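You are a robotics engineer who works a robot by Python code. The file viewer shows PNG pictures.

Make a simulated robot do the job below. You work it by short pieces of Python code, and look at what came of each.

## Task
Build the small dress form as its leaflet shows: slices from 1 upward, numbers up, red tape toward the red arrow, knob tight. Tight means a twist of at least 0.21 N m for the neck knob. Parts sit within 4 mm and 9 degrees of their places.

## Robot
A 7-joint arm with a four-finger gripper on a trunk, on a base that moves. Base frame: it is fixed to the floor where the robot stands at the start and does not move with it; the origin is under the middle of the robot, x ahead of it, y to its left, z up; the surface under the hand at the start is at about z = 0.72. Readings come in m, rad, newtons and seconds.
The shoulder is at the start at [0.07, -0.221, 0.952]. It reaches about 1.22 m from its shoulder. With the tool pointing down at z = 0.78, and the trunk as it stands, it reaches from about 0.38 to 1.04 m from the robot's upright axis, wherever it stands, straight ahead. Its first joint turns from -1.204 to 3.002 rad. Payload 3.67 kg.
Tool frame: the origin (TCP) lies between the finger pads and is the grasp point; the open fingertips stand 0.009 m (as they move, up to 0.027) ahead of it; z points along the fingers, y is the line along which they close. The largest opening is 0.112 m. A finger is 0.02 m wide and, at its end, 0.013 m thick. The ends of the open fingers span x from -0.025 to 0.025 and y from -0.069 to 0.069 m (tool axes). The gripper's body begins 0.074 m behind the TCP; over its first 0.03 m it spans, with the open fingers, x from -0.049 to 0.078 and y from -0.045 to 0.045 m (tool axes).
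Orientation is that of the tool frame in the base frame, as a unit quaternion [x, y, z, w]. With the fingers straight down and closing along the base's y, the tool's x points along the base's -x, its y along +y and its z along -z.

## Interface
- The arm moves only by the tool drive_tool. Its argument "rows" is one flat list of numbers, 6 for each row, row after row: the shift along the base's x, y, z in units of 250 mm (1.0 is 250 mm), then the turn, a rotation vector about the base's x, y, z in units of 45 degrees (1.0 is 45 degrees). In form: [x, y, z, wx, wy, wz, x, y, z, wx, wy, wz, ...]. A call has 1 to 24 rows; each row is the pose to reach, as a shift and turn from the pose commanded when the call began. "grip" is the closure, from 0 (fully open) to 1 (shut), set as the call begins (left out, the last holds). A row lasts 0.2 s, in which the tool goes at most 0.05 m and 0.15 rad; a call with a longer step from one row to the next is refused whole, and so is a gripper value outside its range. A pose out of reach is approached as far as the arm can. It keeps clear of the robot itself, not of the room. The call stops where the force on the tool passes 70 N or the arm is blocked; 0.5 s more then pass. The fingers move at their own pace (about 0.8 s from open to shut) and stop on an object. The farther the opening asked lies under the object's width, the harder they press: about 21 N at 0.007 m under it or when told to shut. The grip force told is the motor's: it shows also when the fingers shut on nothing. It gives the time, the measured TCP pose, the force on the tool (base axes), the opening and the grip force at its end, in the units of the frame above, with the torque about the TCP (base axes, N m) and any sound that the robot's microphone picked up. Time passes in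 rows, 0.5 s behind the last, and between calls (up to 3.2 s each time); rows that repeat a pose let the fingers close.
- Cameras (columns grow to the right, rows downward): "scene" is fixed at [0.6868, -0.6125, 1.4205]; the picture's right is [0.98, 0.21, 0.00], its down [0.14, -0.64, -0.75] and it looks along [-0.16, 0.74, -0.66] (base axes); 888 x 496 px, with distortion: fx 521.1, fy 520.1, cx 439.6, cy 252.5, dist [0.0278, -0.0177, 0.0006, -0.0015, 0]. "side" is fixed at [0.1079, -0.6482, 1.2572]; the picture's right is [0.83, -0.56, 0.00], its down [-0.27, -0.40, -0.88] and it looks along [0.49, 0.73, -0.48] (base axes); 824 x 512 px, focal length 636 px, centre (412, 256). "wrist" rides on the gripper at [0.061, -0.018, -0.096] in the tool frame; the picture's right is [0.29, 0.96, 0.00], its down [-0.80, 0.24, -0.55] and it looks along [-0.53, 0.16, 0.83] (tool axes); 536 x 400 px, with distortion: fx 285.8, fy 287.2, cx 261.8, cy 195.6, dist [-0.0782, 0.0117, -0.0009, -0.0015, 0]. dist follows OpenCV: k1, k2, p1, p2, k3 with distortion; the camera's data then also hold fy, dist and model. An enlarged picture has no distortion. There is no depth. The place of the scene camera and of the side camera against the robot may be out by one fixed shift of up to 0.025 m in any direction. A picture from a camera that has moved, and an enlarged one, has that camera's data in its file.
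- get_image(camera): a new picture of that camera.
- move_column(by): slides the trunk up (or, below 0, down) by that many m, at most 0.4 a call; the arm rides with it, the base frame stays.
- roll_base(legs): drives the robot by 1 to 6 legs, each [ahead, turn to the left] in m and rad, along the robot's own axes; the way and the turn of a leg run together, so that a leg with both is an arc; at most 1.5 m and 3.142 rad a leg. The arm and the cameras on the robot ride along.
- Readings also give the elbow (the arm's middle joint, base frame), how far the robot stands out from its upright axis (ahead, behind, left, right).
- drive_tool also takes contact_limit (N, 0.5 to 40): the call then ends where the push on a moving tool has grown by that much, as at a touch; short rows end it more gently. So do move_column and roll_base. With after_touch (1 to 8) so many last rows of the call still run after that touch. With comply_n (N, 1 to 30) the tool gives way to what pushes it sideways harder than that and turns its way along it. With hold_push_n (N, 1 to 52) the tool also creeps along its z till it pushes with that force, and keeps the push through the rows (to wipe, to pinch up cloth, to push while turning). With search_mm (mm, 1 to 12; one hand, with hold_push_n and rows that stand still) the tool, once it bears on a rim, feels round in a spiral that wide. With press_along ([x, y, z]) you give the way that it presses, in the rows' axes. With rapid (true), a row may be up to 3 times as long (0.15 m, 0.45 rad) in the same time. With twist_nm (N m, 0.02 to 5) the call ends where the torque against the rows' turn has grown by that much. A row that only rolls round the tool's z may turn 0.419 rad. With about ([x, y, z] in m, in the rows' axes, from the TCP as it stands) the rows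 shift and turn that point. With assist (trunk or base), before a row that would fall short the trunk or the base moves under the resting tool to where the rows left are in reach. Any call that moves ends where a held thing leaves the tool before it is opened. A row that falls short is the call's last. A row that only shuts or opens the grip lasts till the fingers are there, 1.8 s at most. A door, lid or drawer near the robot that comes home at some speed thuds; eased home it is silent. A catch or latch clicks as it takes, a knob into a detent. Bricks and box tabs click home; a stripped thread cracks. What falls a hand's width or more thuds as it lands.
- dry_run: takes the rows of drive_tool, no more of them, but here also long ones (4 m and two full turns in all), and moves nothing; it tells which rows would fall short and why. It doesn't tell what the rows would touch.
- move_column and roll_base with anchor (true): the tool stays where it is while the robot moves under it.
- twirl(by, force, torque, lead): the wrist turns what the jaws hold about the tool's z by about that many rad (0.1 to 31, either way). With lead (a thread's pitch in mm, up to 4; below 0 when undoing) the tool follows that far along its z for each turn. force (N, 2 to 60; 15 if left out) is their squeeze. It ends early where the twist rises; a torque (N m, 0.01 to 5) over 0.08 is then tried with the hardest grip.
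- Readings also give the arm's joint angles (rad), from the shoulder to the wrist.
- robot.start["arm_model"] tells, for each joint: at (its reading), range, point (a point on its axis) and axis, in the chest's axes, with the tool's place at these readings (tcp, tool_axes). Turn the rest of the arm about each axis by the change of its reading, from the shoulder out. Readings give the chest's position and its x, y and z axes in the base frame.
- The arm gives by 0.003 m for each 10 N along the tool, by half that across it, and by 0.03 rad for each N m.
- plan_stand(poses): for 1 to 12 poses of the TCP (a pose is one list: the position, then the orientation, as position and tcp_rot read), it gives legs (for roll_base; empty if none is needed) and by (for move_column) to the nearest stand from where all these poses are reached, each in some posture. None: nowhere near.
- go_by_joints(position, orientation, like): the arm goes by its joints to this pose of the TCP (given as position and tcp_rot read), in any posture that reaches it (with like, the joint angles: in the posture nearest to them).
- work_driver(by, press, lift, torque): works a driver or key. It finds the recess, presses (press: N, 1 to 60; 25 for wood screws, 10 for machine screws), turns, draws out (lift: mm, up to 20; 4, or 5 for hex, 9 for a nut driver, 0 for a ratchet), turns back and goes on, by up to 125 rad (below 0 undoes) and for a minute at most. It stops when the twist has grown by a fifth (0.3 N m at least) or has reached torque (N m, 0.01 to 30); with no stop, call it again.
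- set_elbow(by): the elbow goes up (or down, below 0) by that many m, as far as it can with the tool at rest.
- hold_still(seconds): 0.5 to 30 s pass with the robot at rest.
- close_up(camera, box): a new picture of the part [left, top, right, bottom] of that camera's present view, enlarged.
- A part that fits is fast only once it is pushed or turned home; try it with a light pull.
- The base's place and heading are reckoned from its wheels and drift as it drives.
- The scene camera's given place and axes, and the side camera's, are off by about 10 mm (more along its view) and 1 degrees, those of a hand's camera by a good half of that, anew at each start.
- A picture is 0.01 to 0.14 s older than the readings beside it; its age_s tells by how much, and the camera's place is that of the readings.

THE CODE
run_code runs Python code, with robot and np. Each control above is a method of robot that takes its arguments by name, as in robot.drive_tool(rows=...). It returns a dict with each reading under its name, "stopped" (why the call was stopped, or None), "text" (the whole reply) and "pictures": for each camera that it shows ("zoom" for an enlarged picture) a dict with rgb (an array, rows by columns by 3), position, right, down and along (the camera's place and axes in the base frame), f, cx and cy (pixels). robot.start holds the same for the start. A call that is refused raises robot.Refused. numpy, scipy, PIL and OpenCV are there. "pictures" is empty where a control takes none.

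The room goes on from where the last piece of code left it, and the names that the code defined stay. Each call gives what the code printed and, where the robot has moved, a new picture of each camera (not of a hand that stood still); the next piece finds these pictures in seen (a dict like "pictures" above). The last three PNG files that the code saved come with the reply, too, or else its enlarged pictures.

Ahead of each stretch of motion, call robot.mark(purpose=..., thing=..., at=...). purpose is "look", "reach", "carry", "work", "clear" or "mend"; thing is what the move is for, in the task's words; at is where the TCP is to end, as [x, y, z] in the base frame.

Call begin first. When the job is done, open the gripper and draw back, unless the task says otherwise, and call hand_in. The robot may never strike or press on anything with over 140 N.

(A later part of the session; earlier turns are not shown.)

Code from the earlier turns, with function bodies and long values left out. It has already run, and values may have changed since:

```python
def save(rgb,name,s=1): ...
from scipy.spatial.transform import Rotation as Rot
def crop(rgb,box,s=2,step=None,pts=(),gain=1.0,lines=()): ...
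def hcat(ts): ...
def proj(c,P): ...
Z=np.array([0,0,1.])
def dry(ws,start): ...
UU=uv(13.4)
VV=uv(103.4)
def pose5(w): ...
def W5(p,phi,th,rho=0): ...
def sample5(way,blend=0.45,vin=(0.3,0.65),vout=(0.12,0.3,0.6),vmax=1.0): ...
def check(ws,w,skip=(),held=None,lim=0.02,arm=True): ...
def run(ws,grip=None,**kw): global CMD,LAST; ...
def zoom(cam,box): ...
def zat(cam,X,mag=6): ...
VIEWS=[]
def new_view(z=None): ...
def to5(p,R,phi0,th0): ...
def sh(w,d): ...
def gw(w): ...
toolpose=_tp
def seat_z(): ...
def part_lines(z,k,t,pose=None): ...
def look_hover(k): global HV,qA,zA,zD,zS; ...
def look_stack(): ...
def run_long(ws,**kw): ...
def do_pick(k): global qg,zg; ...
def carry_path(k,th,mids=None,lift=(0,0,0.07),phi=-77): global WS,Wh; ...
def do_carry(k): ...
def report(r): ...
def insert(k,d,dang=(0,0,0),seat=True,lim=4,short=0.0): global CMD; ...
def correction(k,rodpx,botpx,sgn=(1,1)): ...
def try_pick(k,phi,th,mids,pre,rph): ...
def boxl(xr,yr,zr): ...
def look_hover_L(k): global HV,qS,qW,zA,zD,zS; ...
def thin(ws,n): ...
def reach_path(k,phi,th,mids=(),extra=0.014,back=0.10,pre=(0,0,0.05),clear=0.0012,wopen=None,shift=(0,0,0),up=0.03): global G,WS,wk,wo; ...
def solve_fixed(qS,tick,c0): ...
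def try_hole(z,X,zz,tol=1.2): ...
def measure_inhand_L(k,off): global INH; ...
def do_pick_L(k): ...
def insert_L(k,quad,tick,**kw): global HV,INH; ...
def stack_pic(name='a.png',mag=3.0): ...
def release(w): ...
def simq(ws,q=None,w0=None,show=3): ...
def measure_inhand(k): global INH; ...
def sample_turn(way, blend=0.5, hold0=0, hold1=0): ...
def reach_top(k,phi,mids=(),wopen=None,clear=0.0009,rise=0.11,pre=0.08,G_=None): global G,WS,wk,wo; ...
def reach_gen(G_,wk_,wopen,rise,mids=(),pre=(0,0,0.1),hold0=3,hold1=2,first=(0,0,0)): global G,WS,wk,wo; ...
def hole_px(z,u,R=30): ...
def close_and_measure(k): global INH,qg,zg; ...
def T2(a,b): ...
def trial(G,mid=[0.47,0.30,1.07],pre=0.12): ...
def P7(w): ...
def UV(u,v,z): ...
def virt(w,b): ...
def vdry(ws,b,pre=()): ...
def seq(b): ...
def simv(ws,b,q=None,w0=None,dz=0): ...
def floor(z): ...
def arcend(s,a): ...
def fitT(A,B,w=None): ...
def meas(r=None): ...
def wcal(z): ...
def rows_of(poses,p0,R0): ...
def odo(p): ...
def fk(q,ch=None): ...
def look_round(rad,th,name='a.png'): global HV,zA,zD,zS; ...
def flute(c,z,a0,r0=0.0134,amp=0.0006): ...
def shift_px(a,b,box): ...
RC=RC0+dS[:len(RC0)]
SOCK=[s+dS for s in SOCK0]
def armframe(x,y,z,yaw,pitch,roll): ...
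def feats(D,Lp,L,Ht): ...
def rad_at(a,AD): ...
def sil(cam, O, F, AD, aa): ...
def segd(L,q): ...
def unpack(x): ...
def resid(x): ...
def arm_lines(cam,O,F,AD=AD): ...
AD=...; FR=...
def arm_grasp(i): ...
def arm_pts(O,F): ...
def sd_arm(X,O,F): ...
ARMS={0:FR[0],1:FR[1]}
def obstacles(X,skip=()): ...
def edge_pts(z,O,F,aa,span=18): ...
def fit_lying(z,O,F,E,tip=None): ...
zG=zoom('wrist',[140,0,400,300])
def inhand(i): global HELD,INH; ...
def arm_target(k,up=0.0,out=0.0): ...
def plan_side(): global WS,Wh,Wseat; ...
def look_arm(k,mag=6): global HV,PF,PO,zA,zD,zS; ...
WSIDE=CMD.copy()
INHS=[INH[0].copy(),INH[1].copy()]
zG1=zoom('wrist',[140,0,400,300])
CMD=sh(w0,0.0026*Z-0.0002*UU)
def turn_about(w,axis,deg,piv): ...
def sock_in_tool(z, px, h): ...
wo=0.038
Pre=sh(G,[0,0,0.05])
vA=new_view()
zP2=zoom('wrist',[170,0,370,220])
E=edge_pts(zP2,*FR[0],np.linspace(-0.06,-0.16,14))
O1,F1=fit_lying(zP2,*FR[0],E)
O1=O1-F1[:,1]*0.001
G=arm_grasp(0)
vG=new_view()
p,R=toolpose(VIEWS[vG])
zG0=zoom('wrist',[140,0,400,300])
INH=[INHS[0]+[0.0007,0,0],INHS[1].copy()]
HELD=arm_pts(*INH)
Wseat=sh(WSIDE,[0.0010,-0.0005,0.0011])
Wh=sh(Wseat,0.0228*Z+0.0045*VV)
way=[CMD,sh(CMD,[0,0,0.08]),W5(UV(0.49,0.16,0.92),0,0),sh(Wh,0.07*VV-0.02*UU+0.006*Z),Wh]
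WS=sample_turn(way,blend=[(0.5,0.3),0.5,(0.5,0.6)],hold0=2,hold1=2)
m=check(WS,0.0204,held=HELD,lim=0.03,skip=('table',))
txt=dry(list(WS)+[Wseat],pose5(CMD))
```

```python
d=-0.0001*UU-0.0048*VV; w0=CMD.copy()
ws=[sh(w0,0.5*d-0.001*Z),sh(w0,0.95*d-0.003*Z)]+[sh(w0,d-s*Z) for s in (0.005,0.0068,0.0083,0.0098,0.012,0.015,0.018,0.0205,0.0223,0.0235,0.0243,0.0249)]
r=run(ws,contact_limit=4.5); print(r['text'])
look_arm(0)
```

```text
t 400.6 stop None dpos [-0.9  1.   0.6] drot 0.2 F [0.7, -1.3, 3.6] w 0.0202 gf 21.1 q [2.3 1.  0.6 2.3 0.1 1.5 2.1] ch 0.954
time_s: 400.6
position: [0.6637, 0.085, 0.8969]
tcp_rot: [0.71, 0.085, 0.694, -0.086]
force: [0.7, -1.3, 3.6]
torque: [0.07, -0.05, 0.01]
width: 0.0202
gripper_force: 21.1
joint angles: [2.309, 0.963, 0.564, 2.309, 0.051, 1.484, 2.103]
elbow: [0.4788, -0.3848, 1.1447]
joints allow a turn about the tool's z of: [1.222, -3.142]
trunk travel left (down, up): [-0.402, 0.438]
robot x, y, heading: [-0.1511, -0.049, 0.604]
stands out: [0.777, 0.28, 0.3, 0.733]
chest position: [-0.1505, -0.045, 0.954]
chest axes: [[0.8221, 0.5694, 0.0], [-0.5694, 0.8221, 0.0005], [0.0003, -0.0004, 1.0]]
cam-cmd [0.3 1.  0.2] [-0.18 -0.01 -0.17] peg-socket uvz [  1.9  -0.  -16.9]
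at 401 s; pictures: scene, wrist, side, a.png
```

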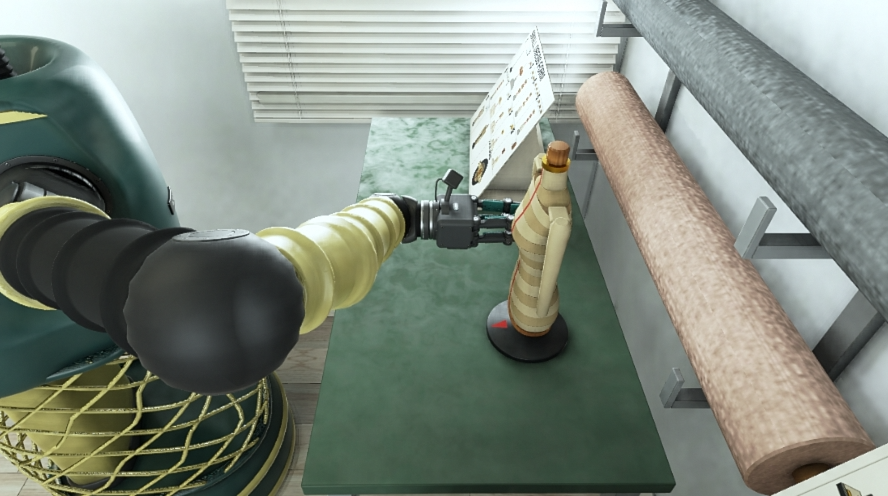

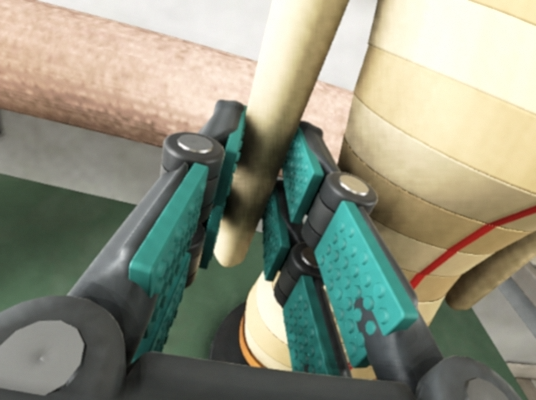

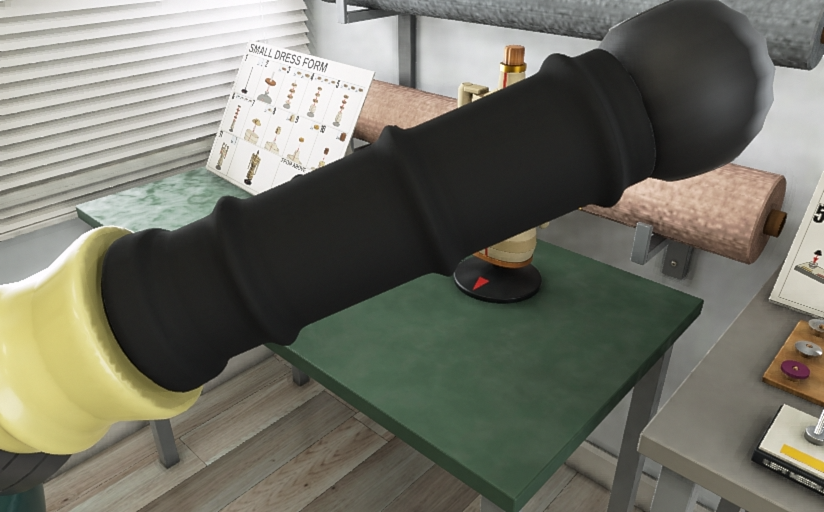

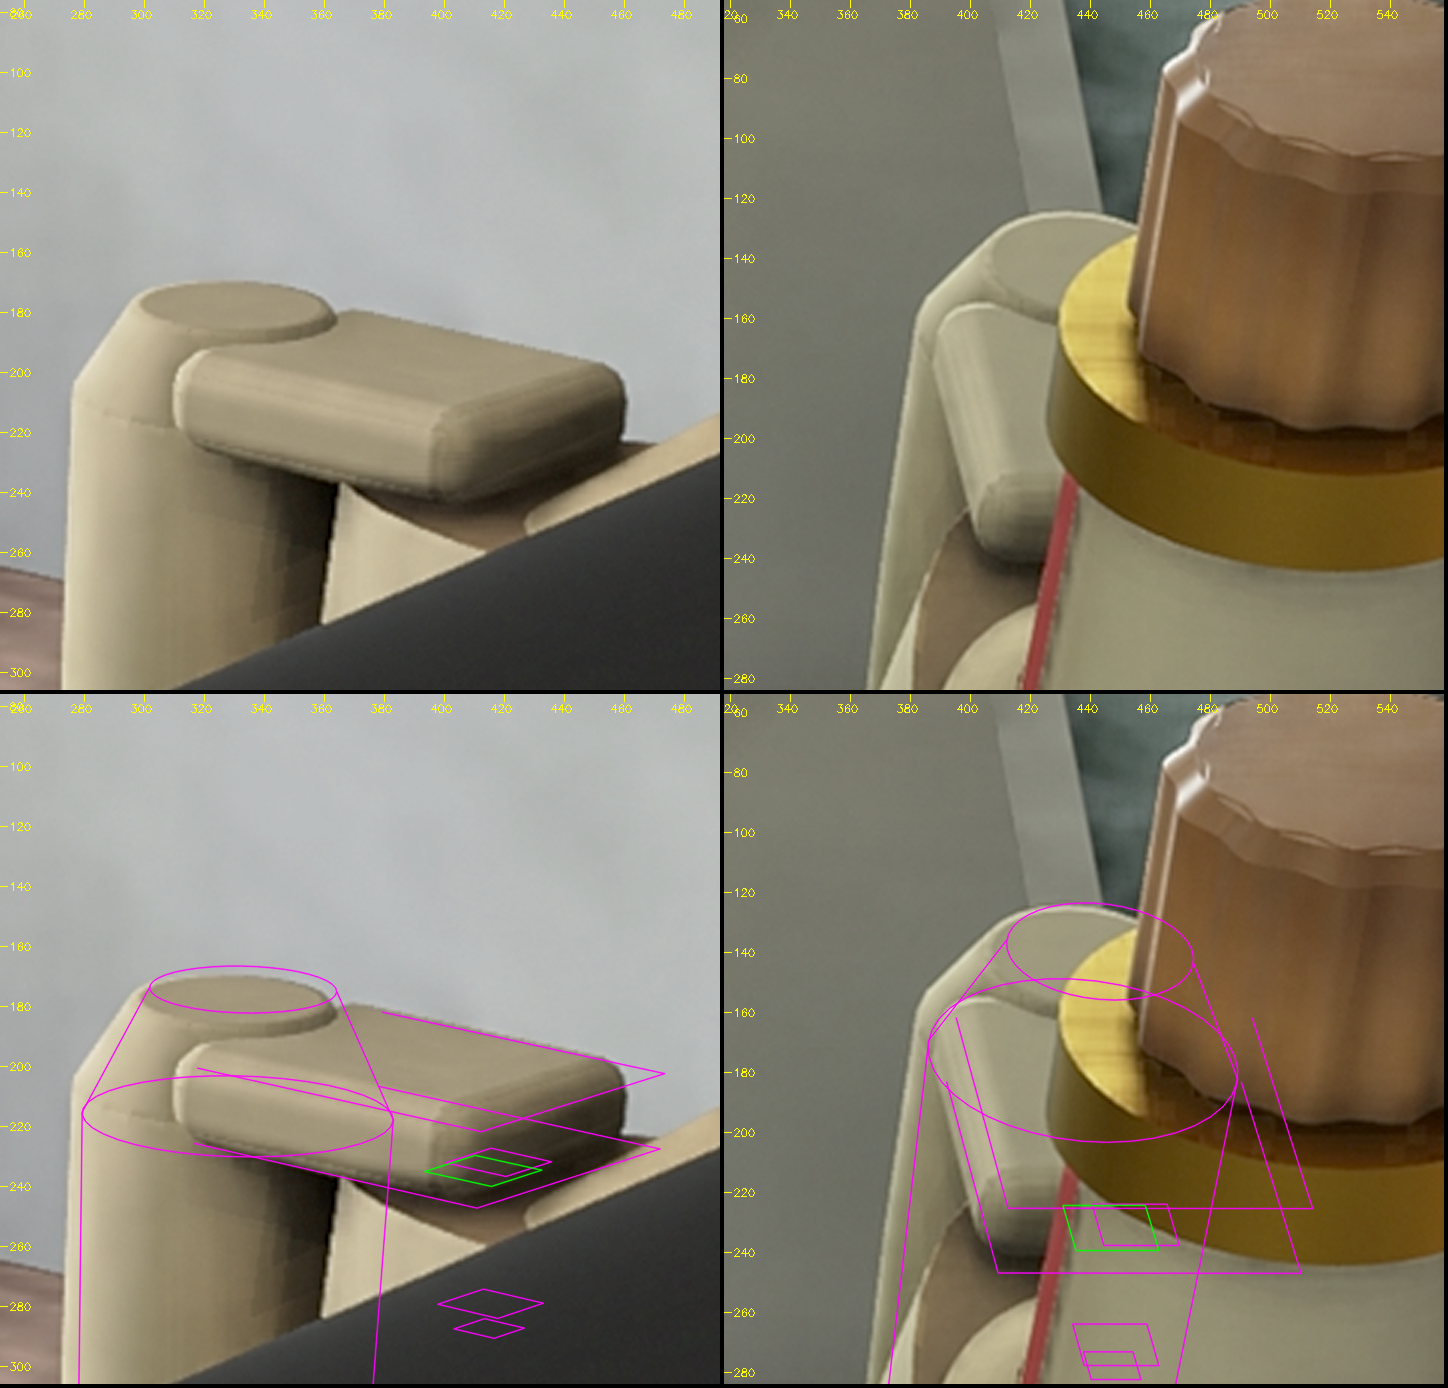

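```python
wo=0.027; ARMS[0]=arm_target(0)
End=W5(UV(0.49,0.02,1.04),-190,62)
way=[CMD,sh(CMD,-0.07*UU),End]
WS=sample_turn(way,blend=[(0.42,0.4)],hold0=2,hold1=0)
m=check(WS,wo,lim=0.03); txt=dry(WS,pose5(CMD)); print(txt[:200]); print(np.round(WS[:4],3)); simq(WS,show=2)
```

```text
rows 9 | stack 9 1mm(finger@0.2), arm0 3mm(finger@0.8), stack 8 5mm(finger@0.8), stack 5 5mm(finger@0.5), stack 7 9mm(finger@0.8), stack 6 10mm(finger@0.5), stack 10 16mm(knuckle@0.2), stack 4 20mm(finger@0.5) | q [2.5  0.63 1.04 2.3  1.3  1.84 2.17]
every row is in reach
[[   0.651    0.068    0.896 -166.573   88.626   -0.179]
 [   0.623    0.061    0.896 -166.573   88.626   -0.179]
 [   0.586    0.066    0.915 -168.646   86.27    -0.163]
 [   0.558    0.08     0.942 -172.792   81.557   -0.131]]
2 [2.3 1.  0.6 2.4 0.  1.6 2.1] 0.000 [ 0.47 -0.4   1.14]
4 [2.4 0.9 0.7 2.5 0.4 1.7 2.1] 0.000 [ 0.47 -0.36  1.18]
6 [2.4 0.7 1.  2.4 0.9 1.8 2.1] 0.000 [ 0.45 -0.31  1.24]
8 [2.5 0.6 1.  2.3 1.2 1.8 2.2] 0.000 [ 0.43 -0.27  1.28]
at 401 s; pictures: scene, wrist, side
```

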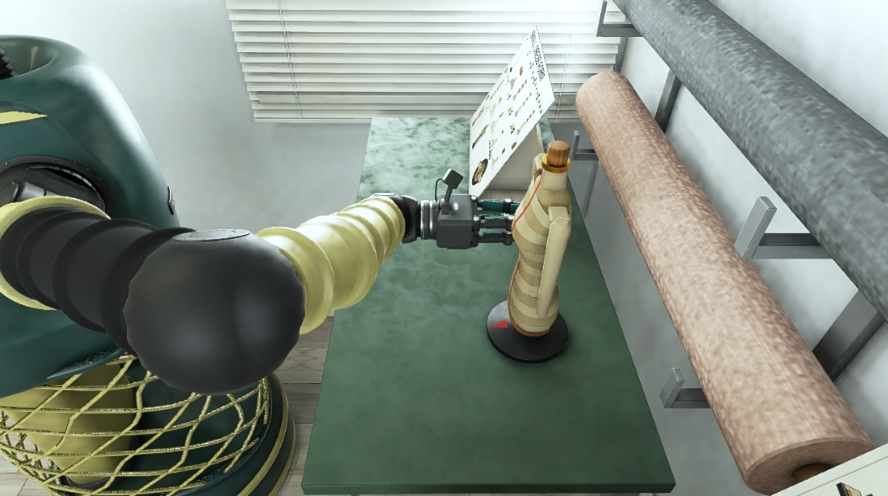

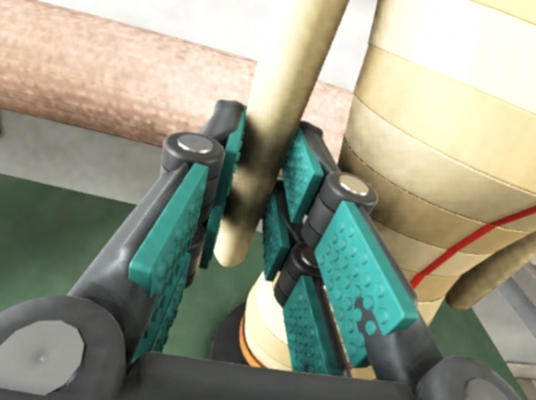

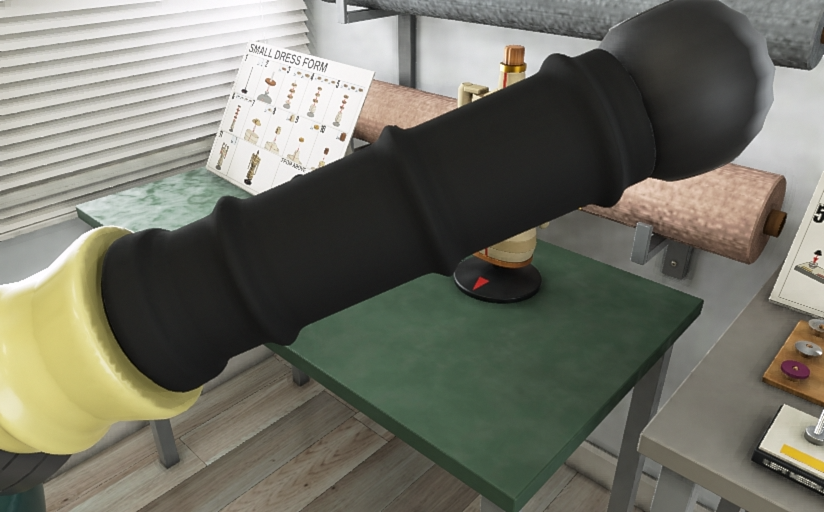

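```python
robot.mark(purpose='clear',thing='arm',at=odo(End))
r=run([CMD],grip=gw(wo)); assert r['width']>0.025
w0=CMD.copy()
r=run([sh(w0,-s*UU) for s in (0.005,0.017,0.036,0.06,0.08)])
WS=sample5([CMD,End],vin=(0.4,0.8),vout=(0.25,0.6))
m=check(WS,0.085,lim=0.05); assert m>0.008
r=run(WS,grip=gw(0.085))
zD=zat('side',np.r_[RC[:2],0.91],1.9); zS=zat('scene',np.r_[RC[:2],0.91],2.1)
save(hcat([crop(zD['rgb'],[270,0,560,512],2.4,gain=1.2,step=0),crop(zS['rgb'],[320,0,580,496],2.48,gain=1.3,step=0)]),'a.png')
```

```text
t 401.4 stop None dpos [-1.   1.2 -0.1] drot 0.1 F [0.6, -0.5, -0.5] w 0.0269 gf 0.0 q [2.3 1.  0.6 2.3 0.  1.5 2.1] ch 0.954
t 402.9 stop None dpos [ 0.8  0.3 -0.3] drot 0.3 F [0.4, 0.9, -0.8] w 0.0269 gf 0.0 q [2.3 1.  0.6 2.5 0.  1.6 2.1] ch 0.954
rows 7 | stack 9 35mm(finger@0.2), stack 10 39mm(finger@0.2), stack 8 45mm(finger@0.2) | q [2.5  0.63 1.04 2.3  1.3  1.84 2.17]
t 404.8 stop None dpos [-2.   1.1 -0.3] drot 0.2 F [-1.0, -0.1, 0.3] w 0.0852 gf 0.0 q [2.6 0.6 1.  2.3 1.3 1.8 2.2] ch 0.954
at 405 s; pictures: scene, wrist, side, a.png
```

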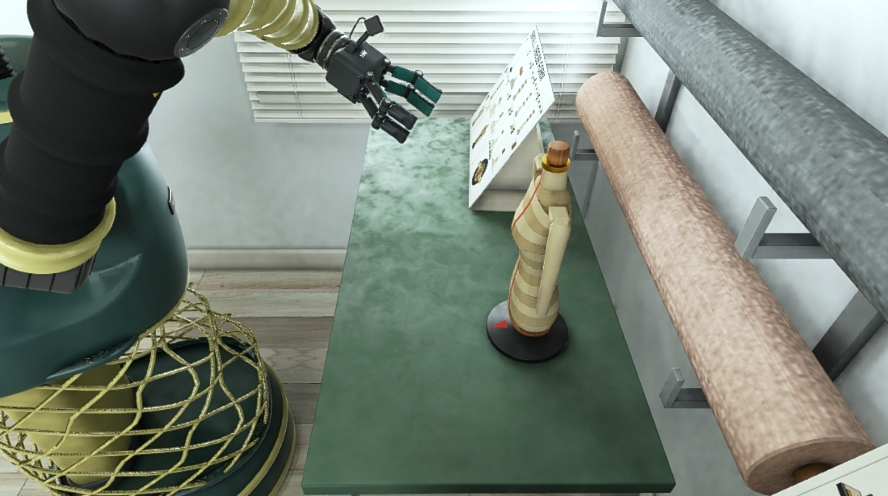

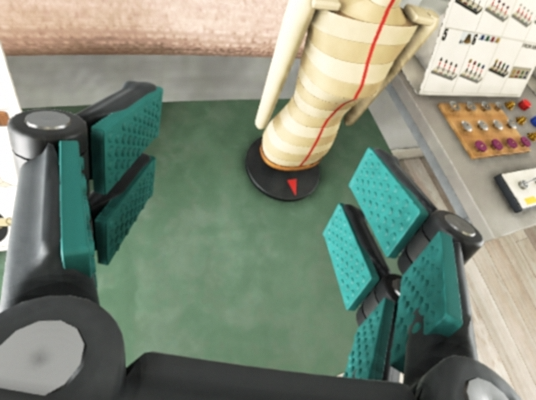

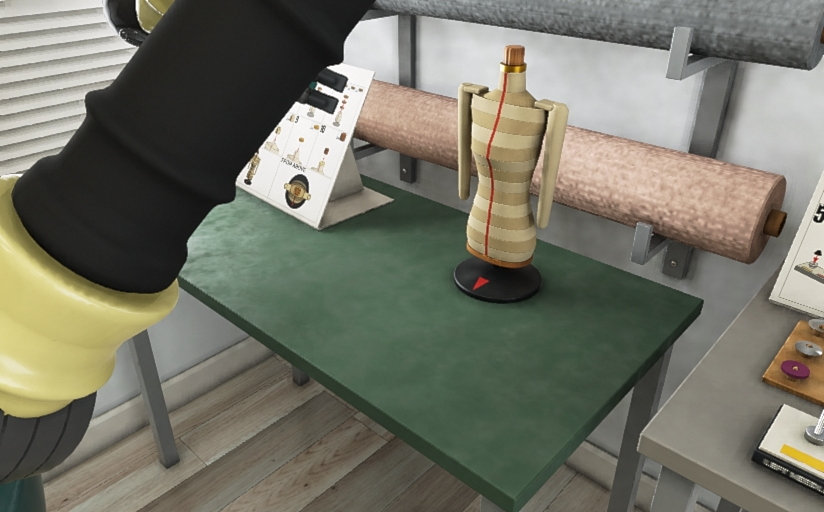

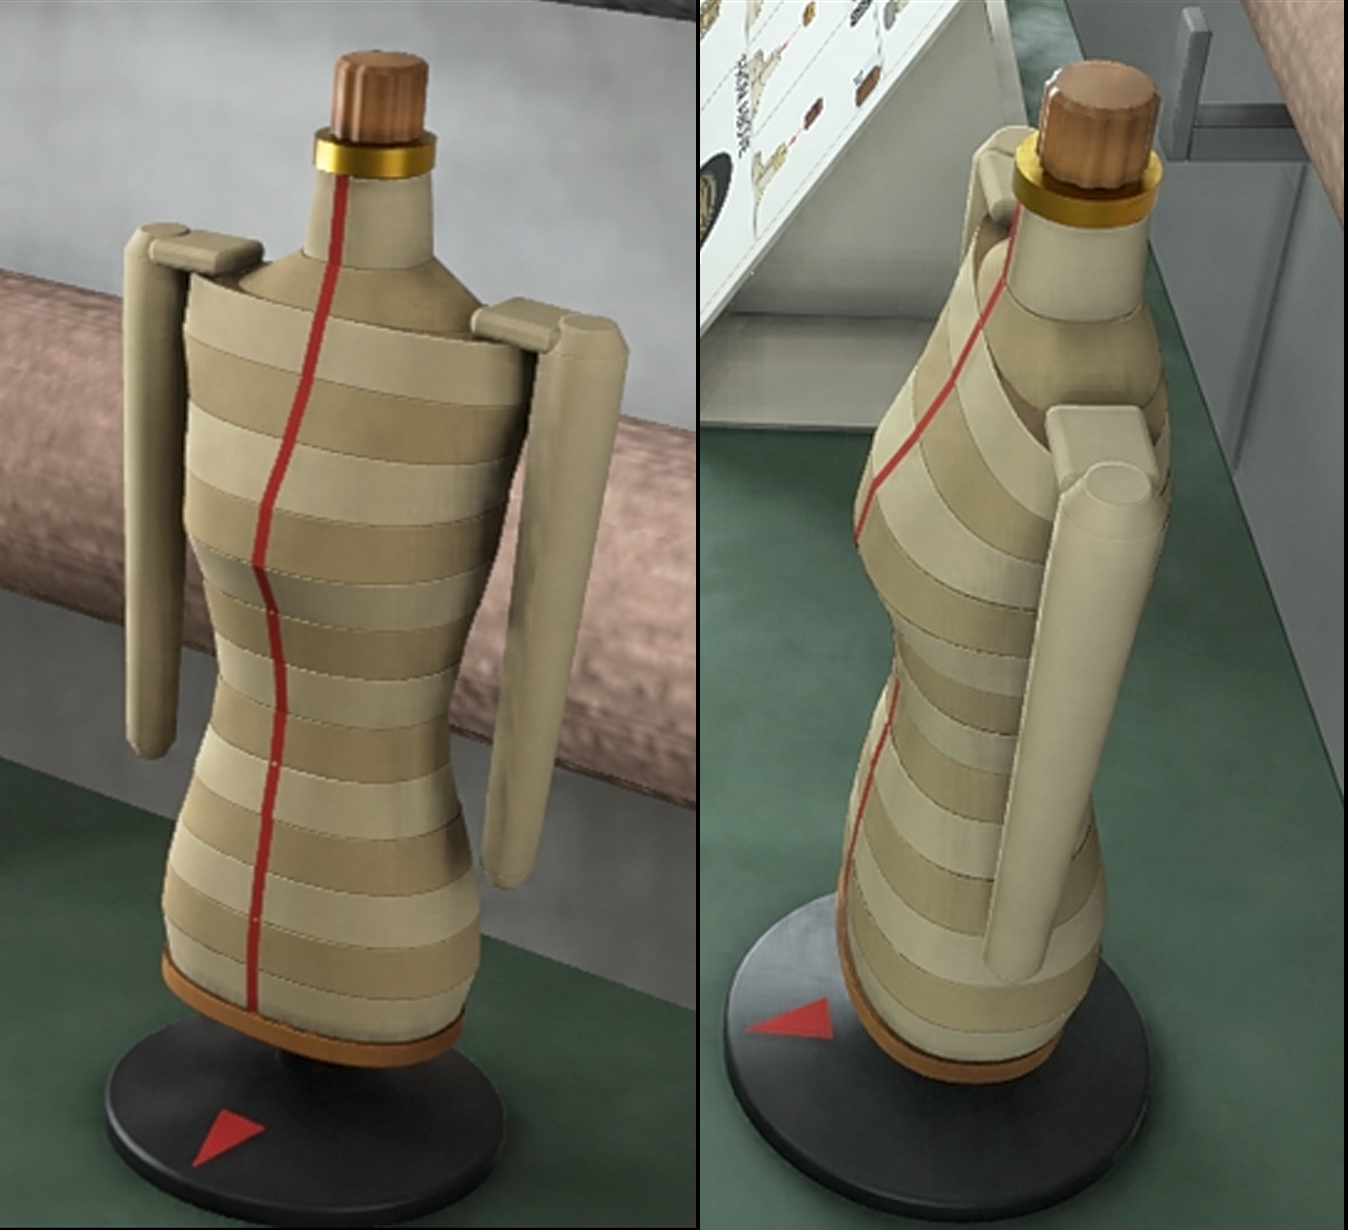

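```python
zD=zat('side',np.r_[RC[:2],1.035],5.2); save(crop(zD['rgb'],[80,20,760,460],2.2,gain=1.3,step=0),'a.png')
zD=zat('side',np.r_[RC[:2],0.925],3); zS=zat('scene',SOCK[1]-0.026*VV-0.085*Z,3.5); zW=zoom('wrist',[230,0,460,170])
def tilted(k,deg):
    O,F=arm_target(k); Ft=Rot.from_rotvec(UU*np.radians(deg)*(-1 if k==0 else 1)).as_matrix()@F
    piv=O+F@[AD['D'],-0.008,0]; return piv-Ft@[AD['D'],-0.008,0]+0.0006*Z,Ft
Ls=lambda z:sum([[(L,(255,0,255)) for L in arm_lines(z,*tilted(k,2.5))[:2]]+[(L,(0,255,255)) for L in arm_lines(z,*arm_target(k))[:2]] for k in (0,1)],[])
save(hcat([crop(zD['rgb'],[220,0,620,512],2,gain=1.2,lines=Ls(zD)),crop(zS['rgb'],[330,0,560,496],2.06,gain=1.2,lines=Ls(zS))]),'b.png')
save(crop(zW['rgb'],[0,0,536,400],2.2,lines=Ls(zW)),'c.png')
```

```text
at 405 s; pictures: a.png, b.png, c.png
```

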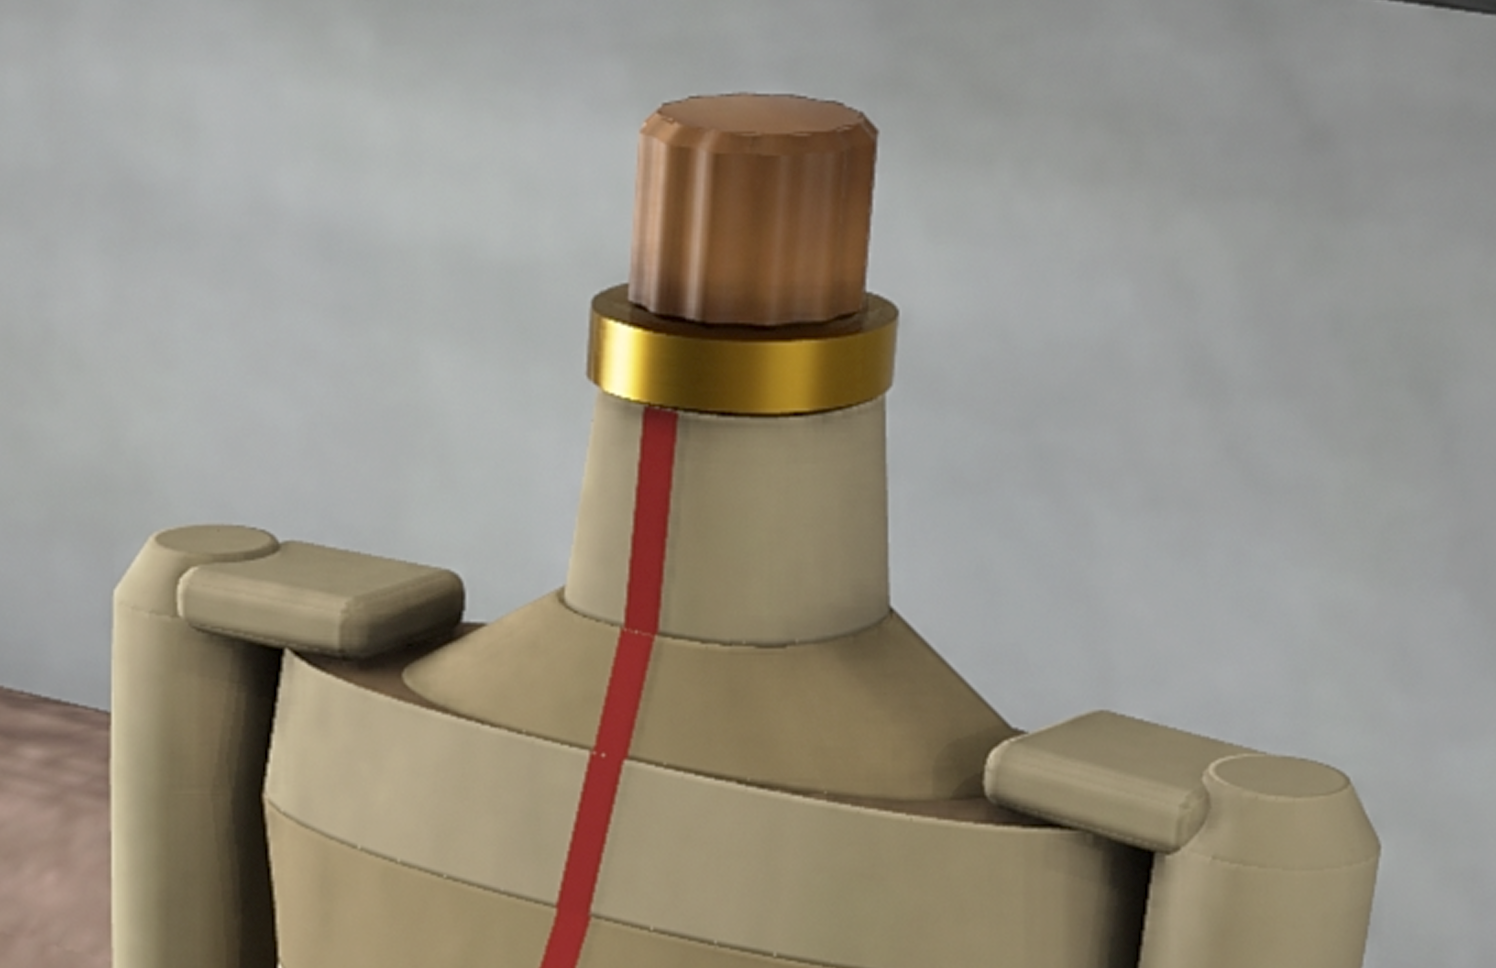

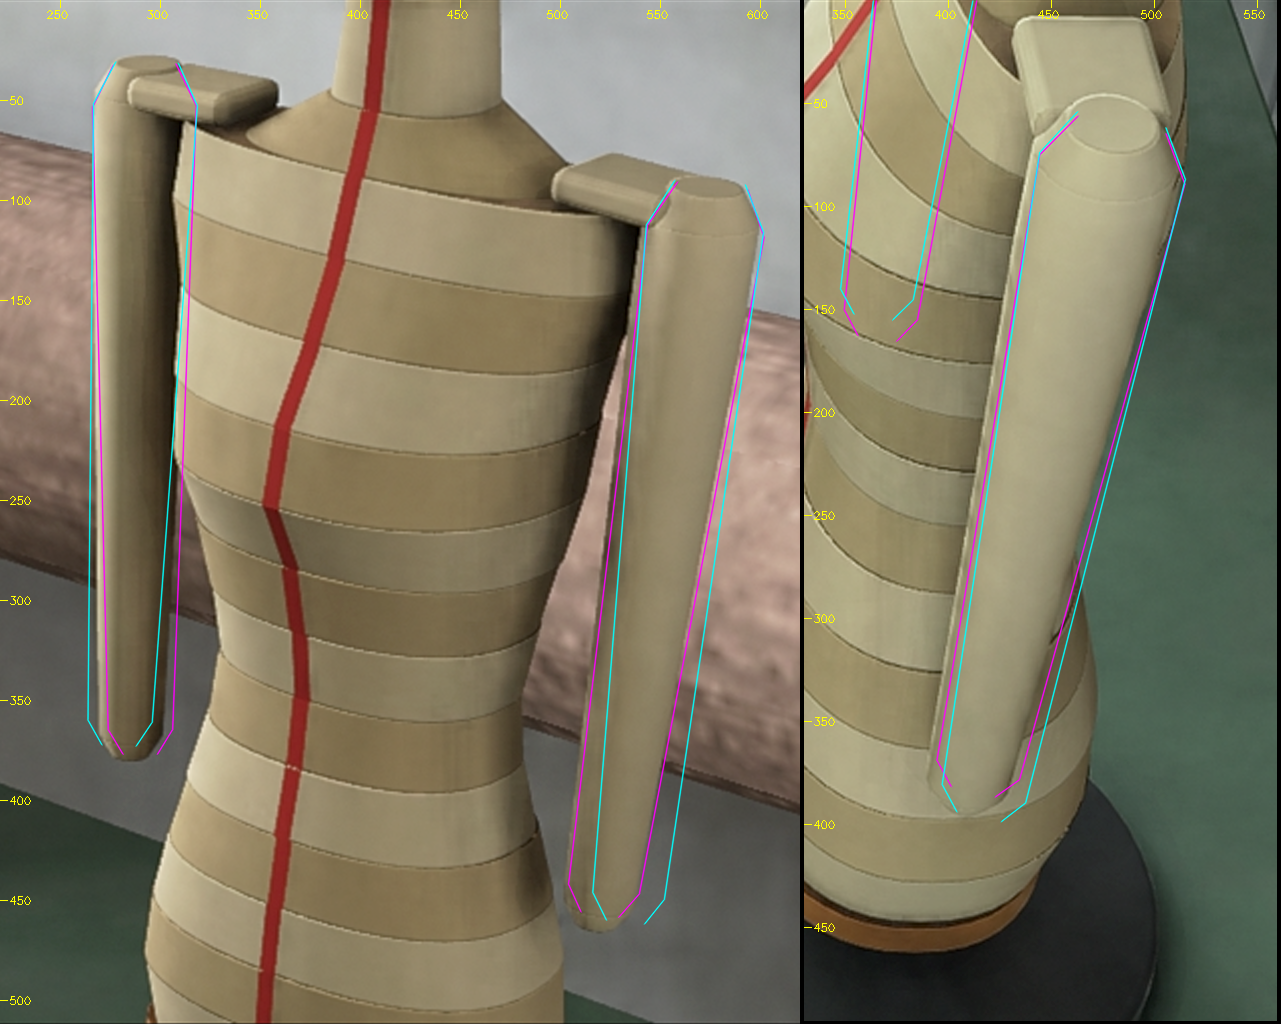

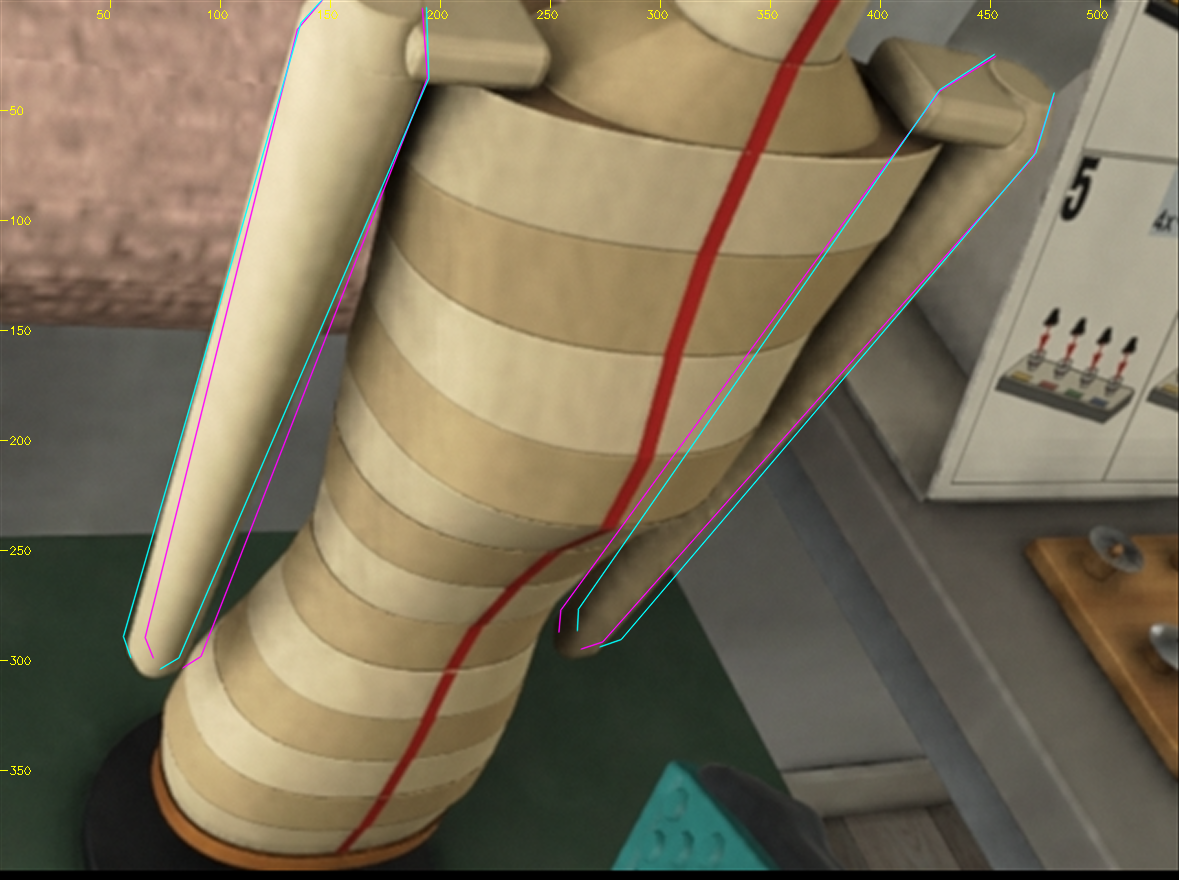

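Request:
hand_in()

```text
Handed in.
```

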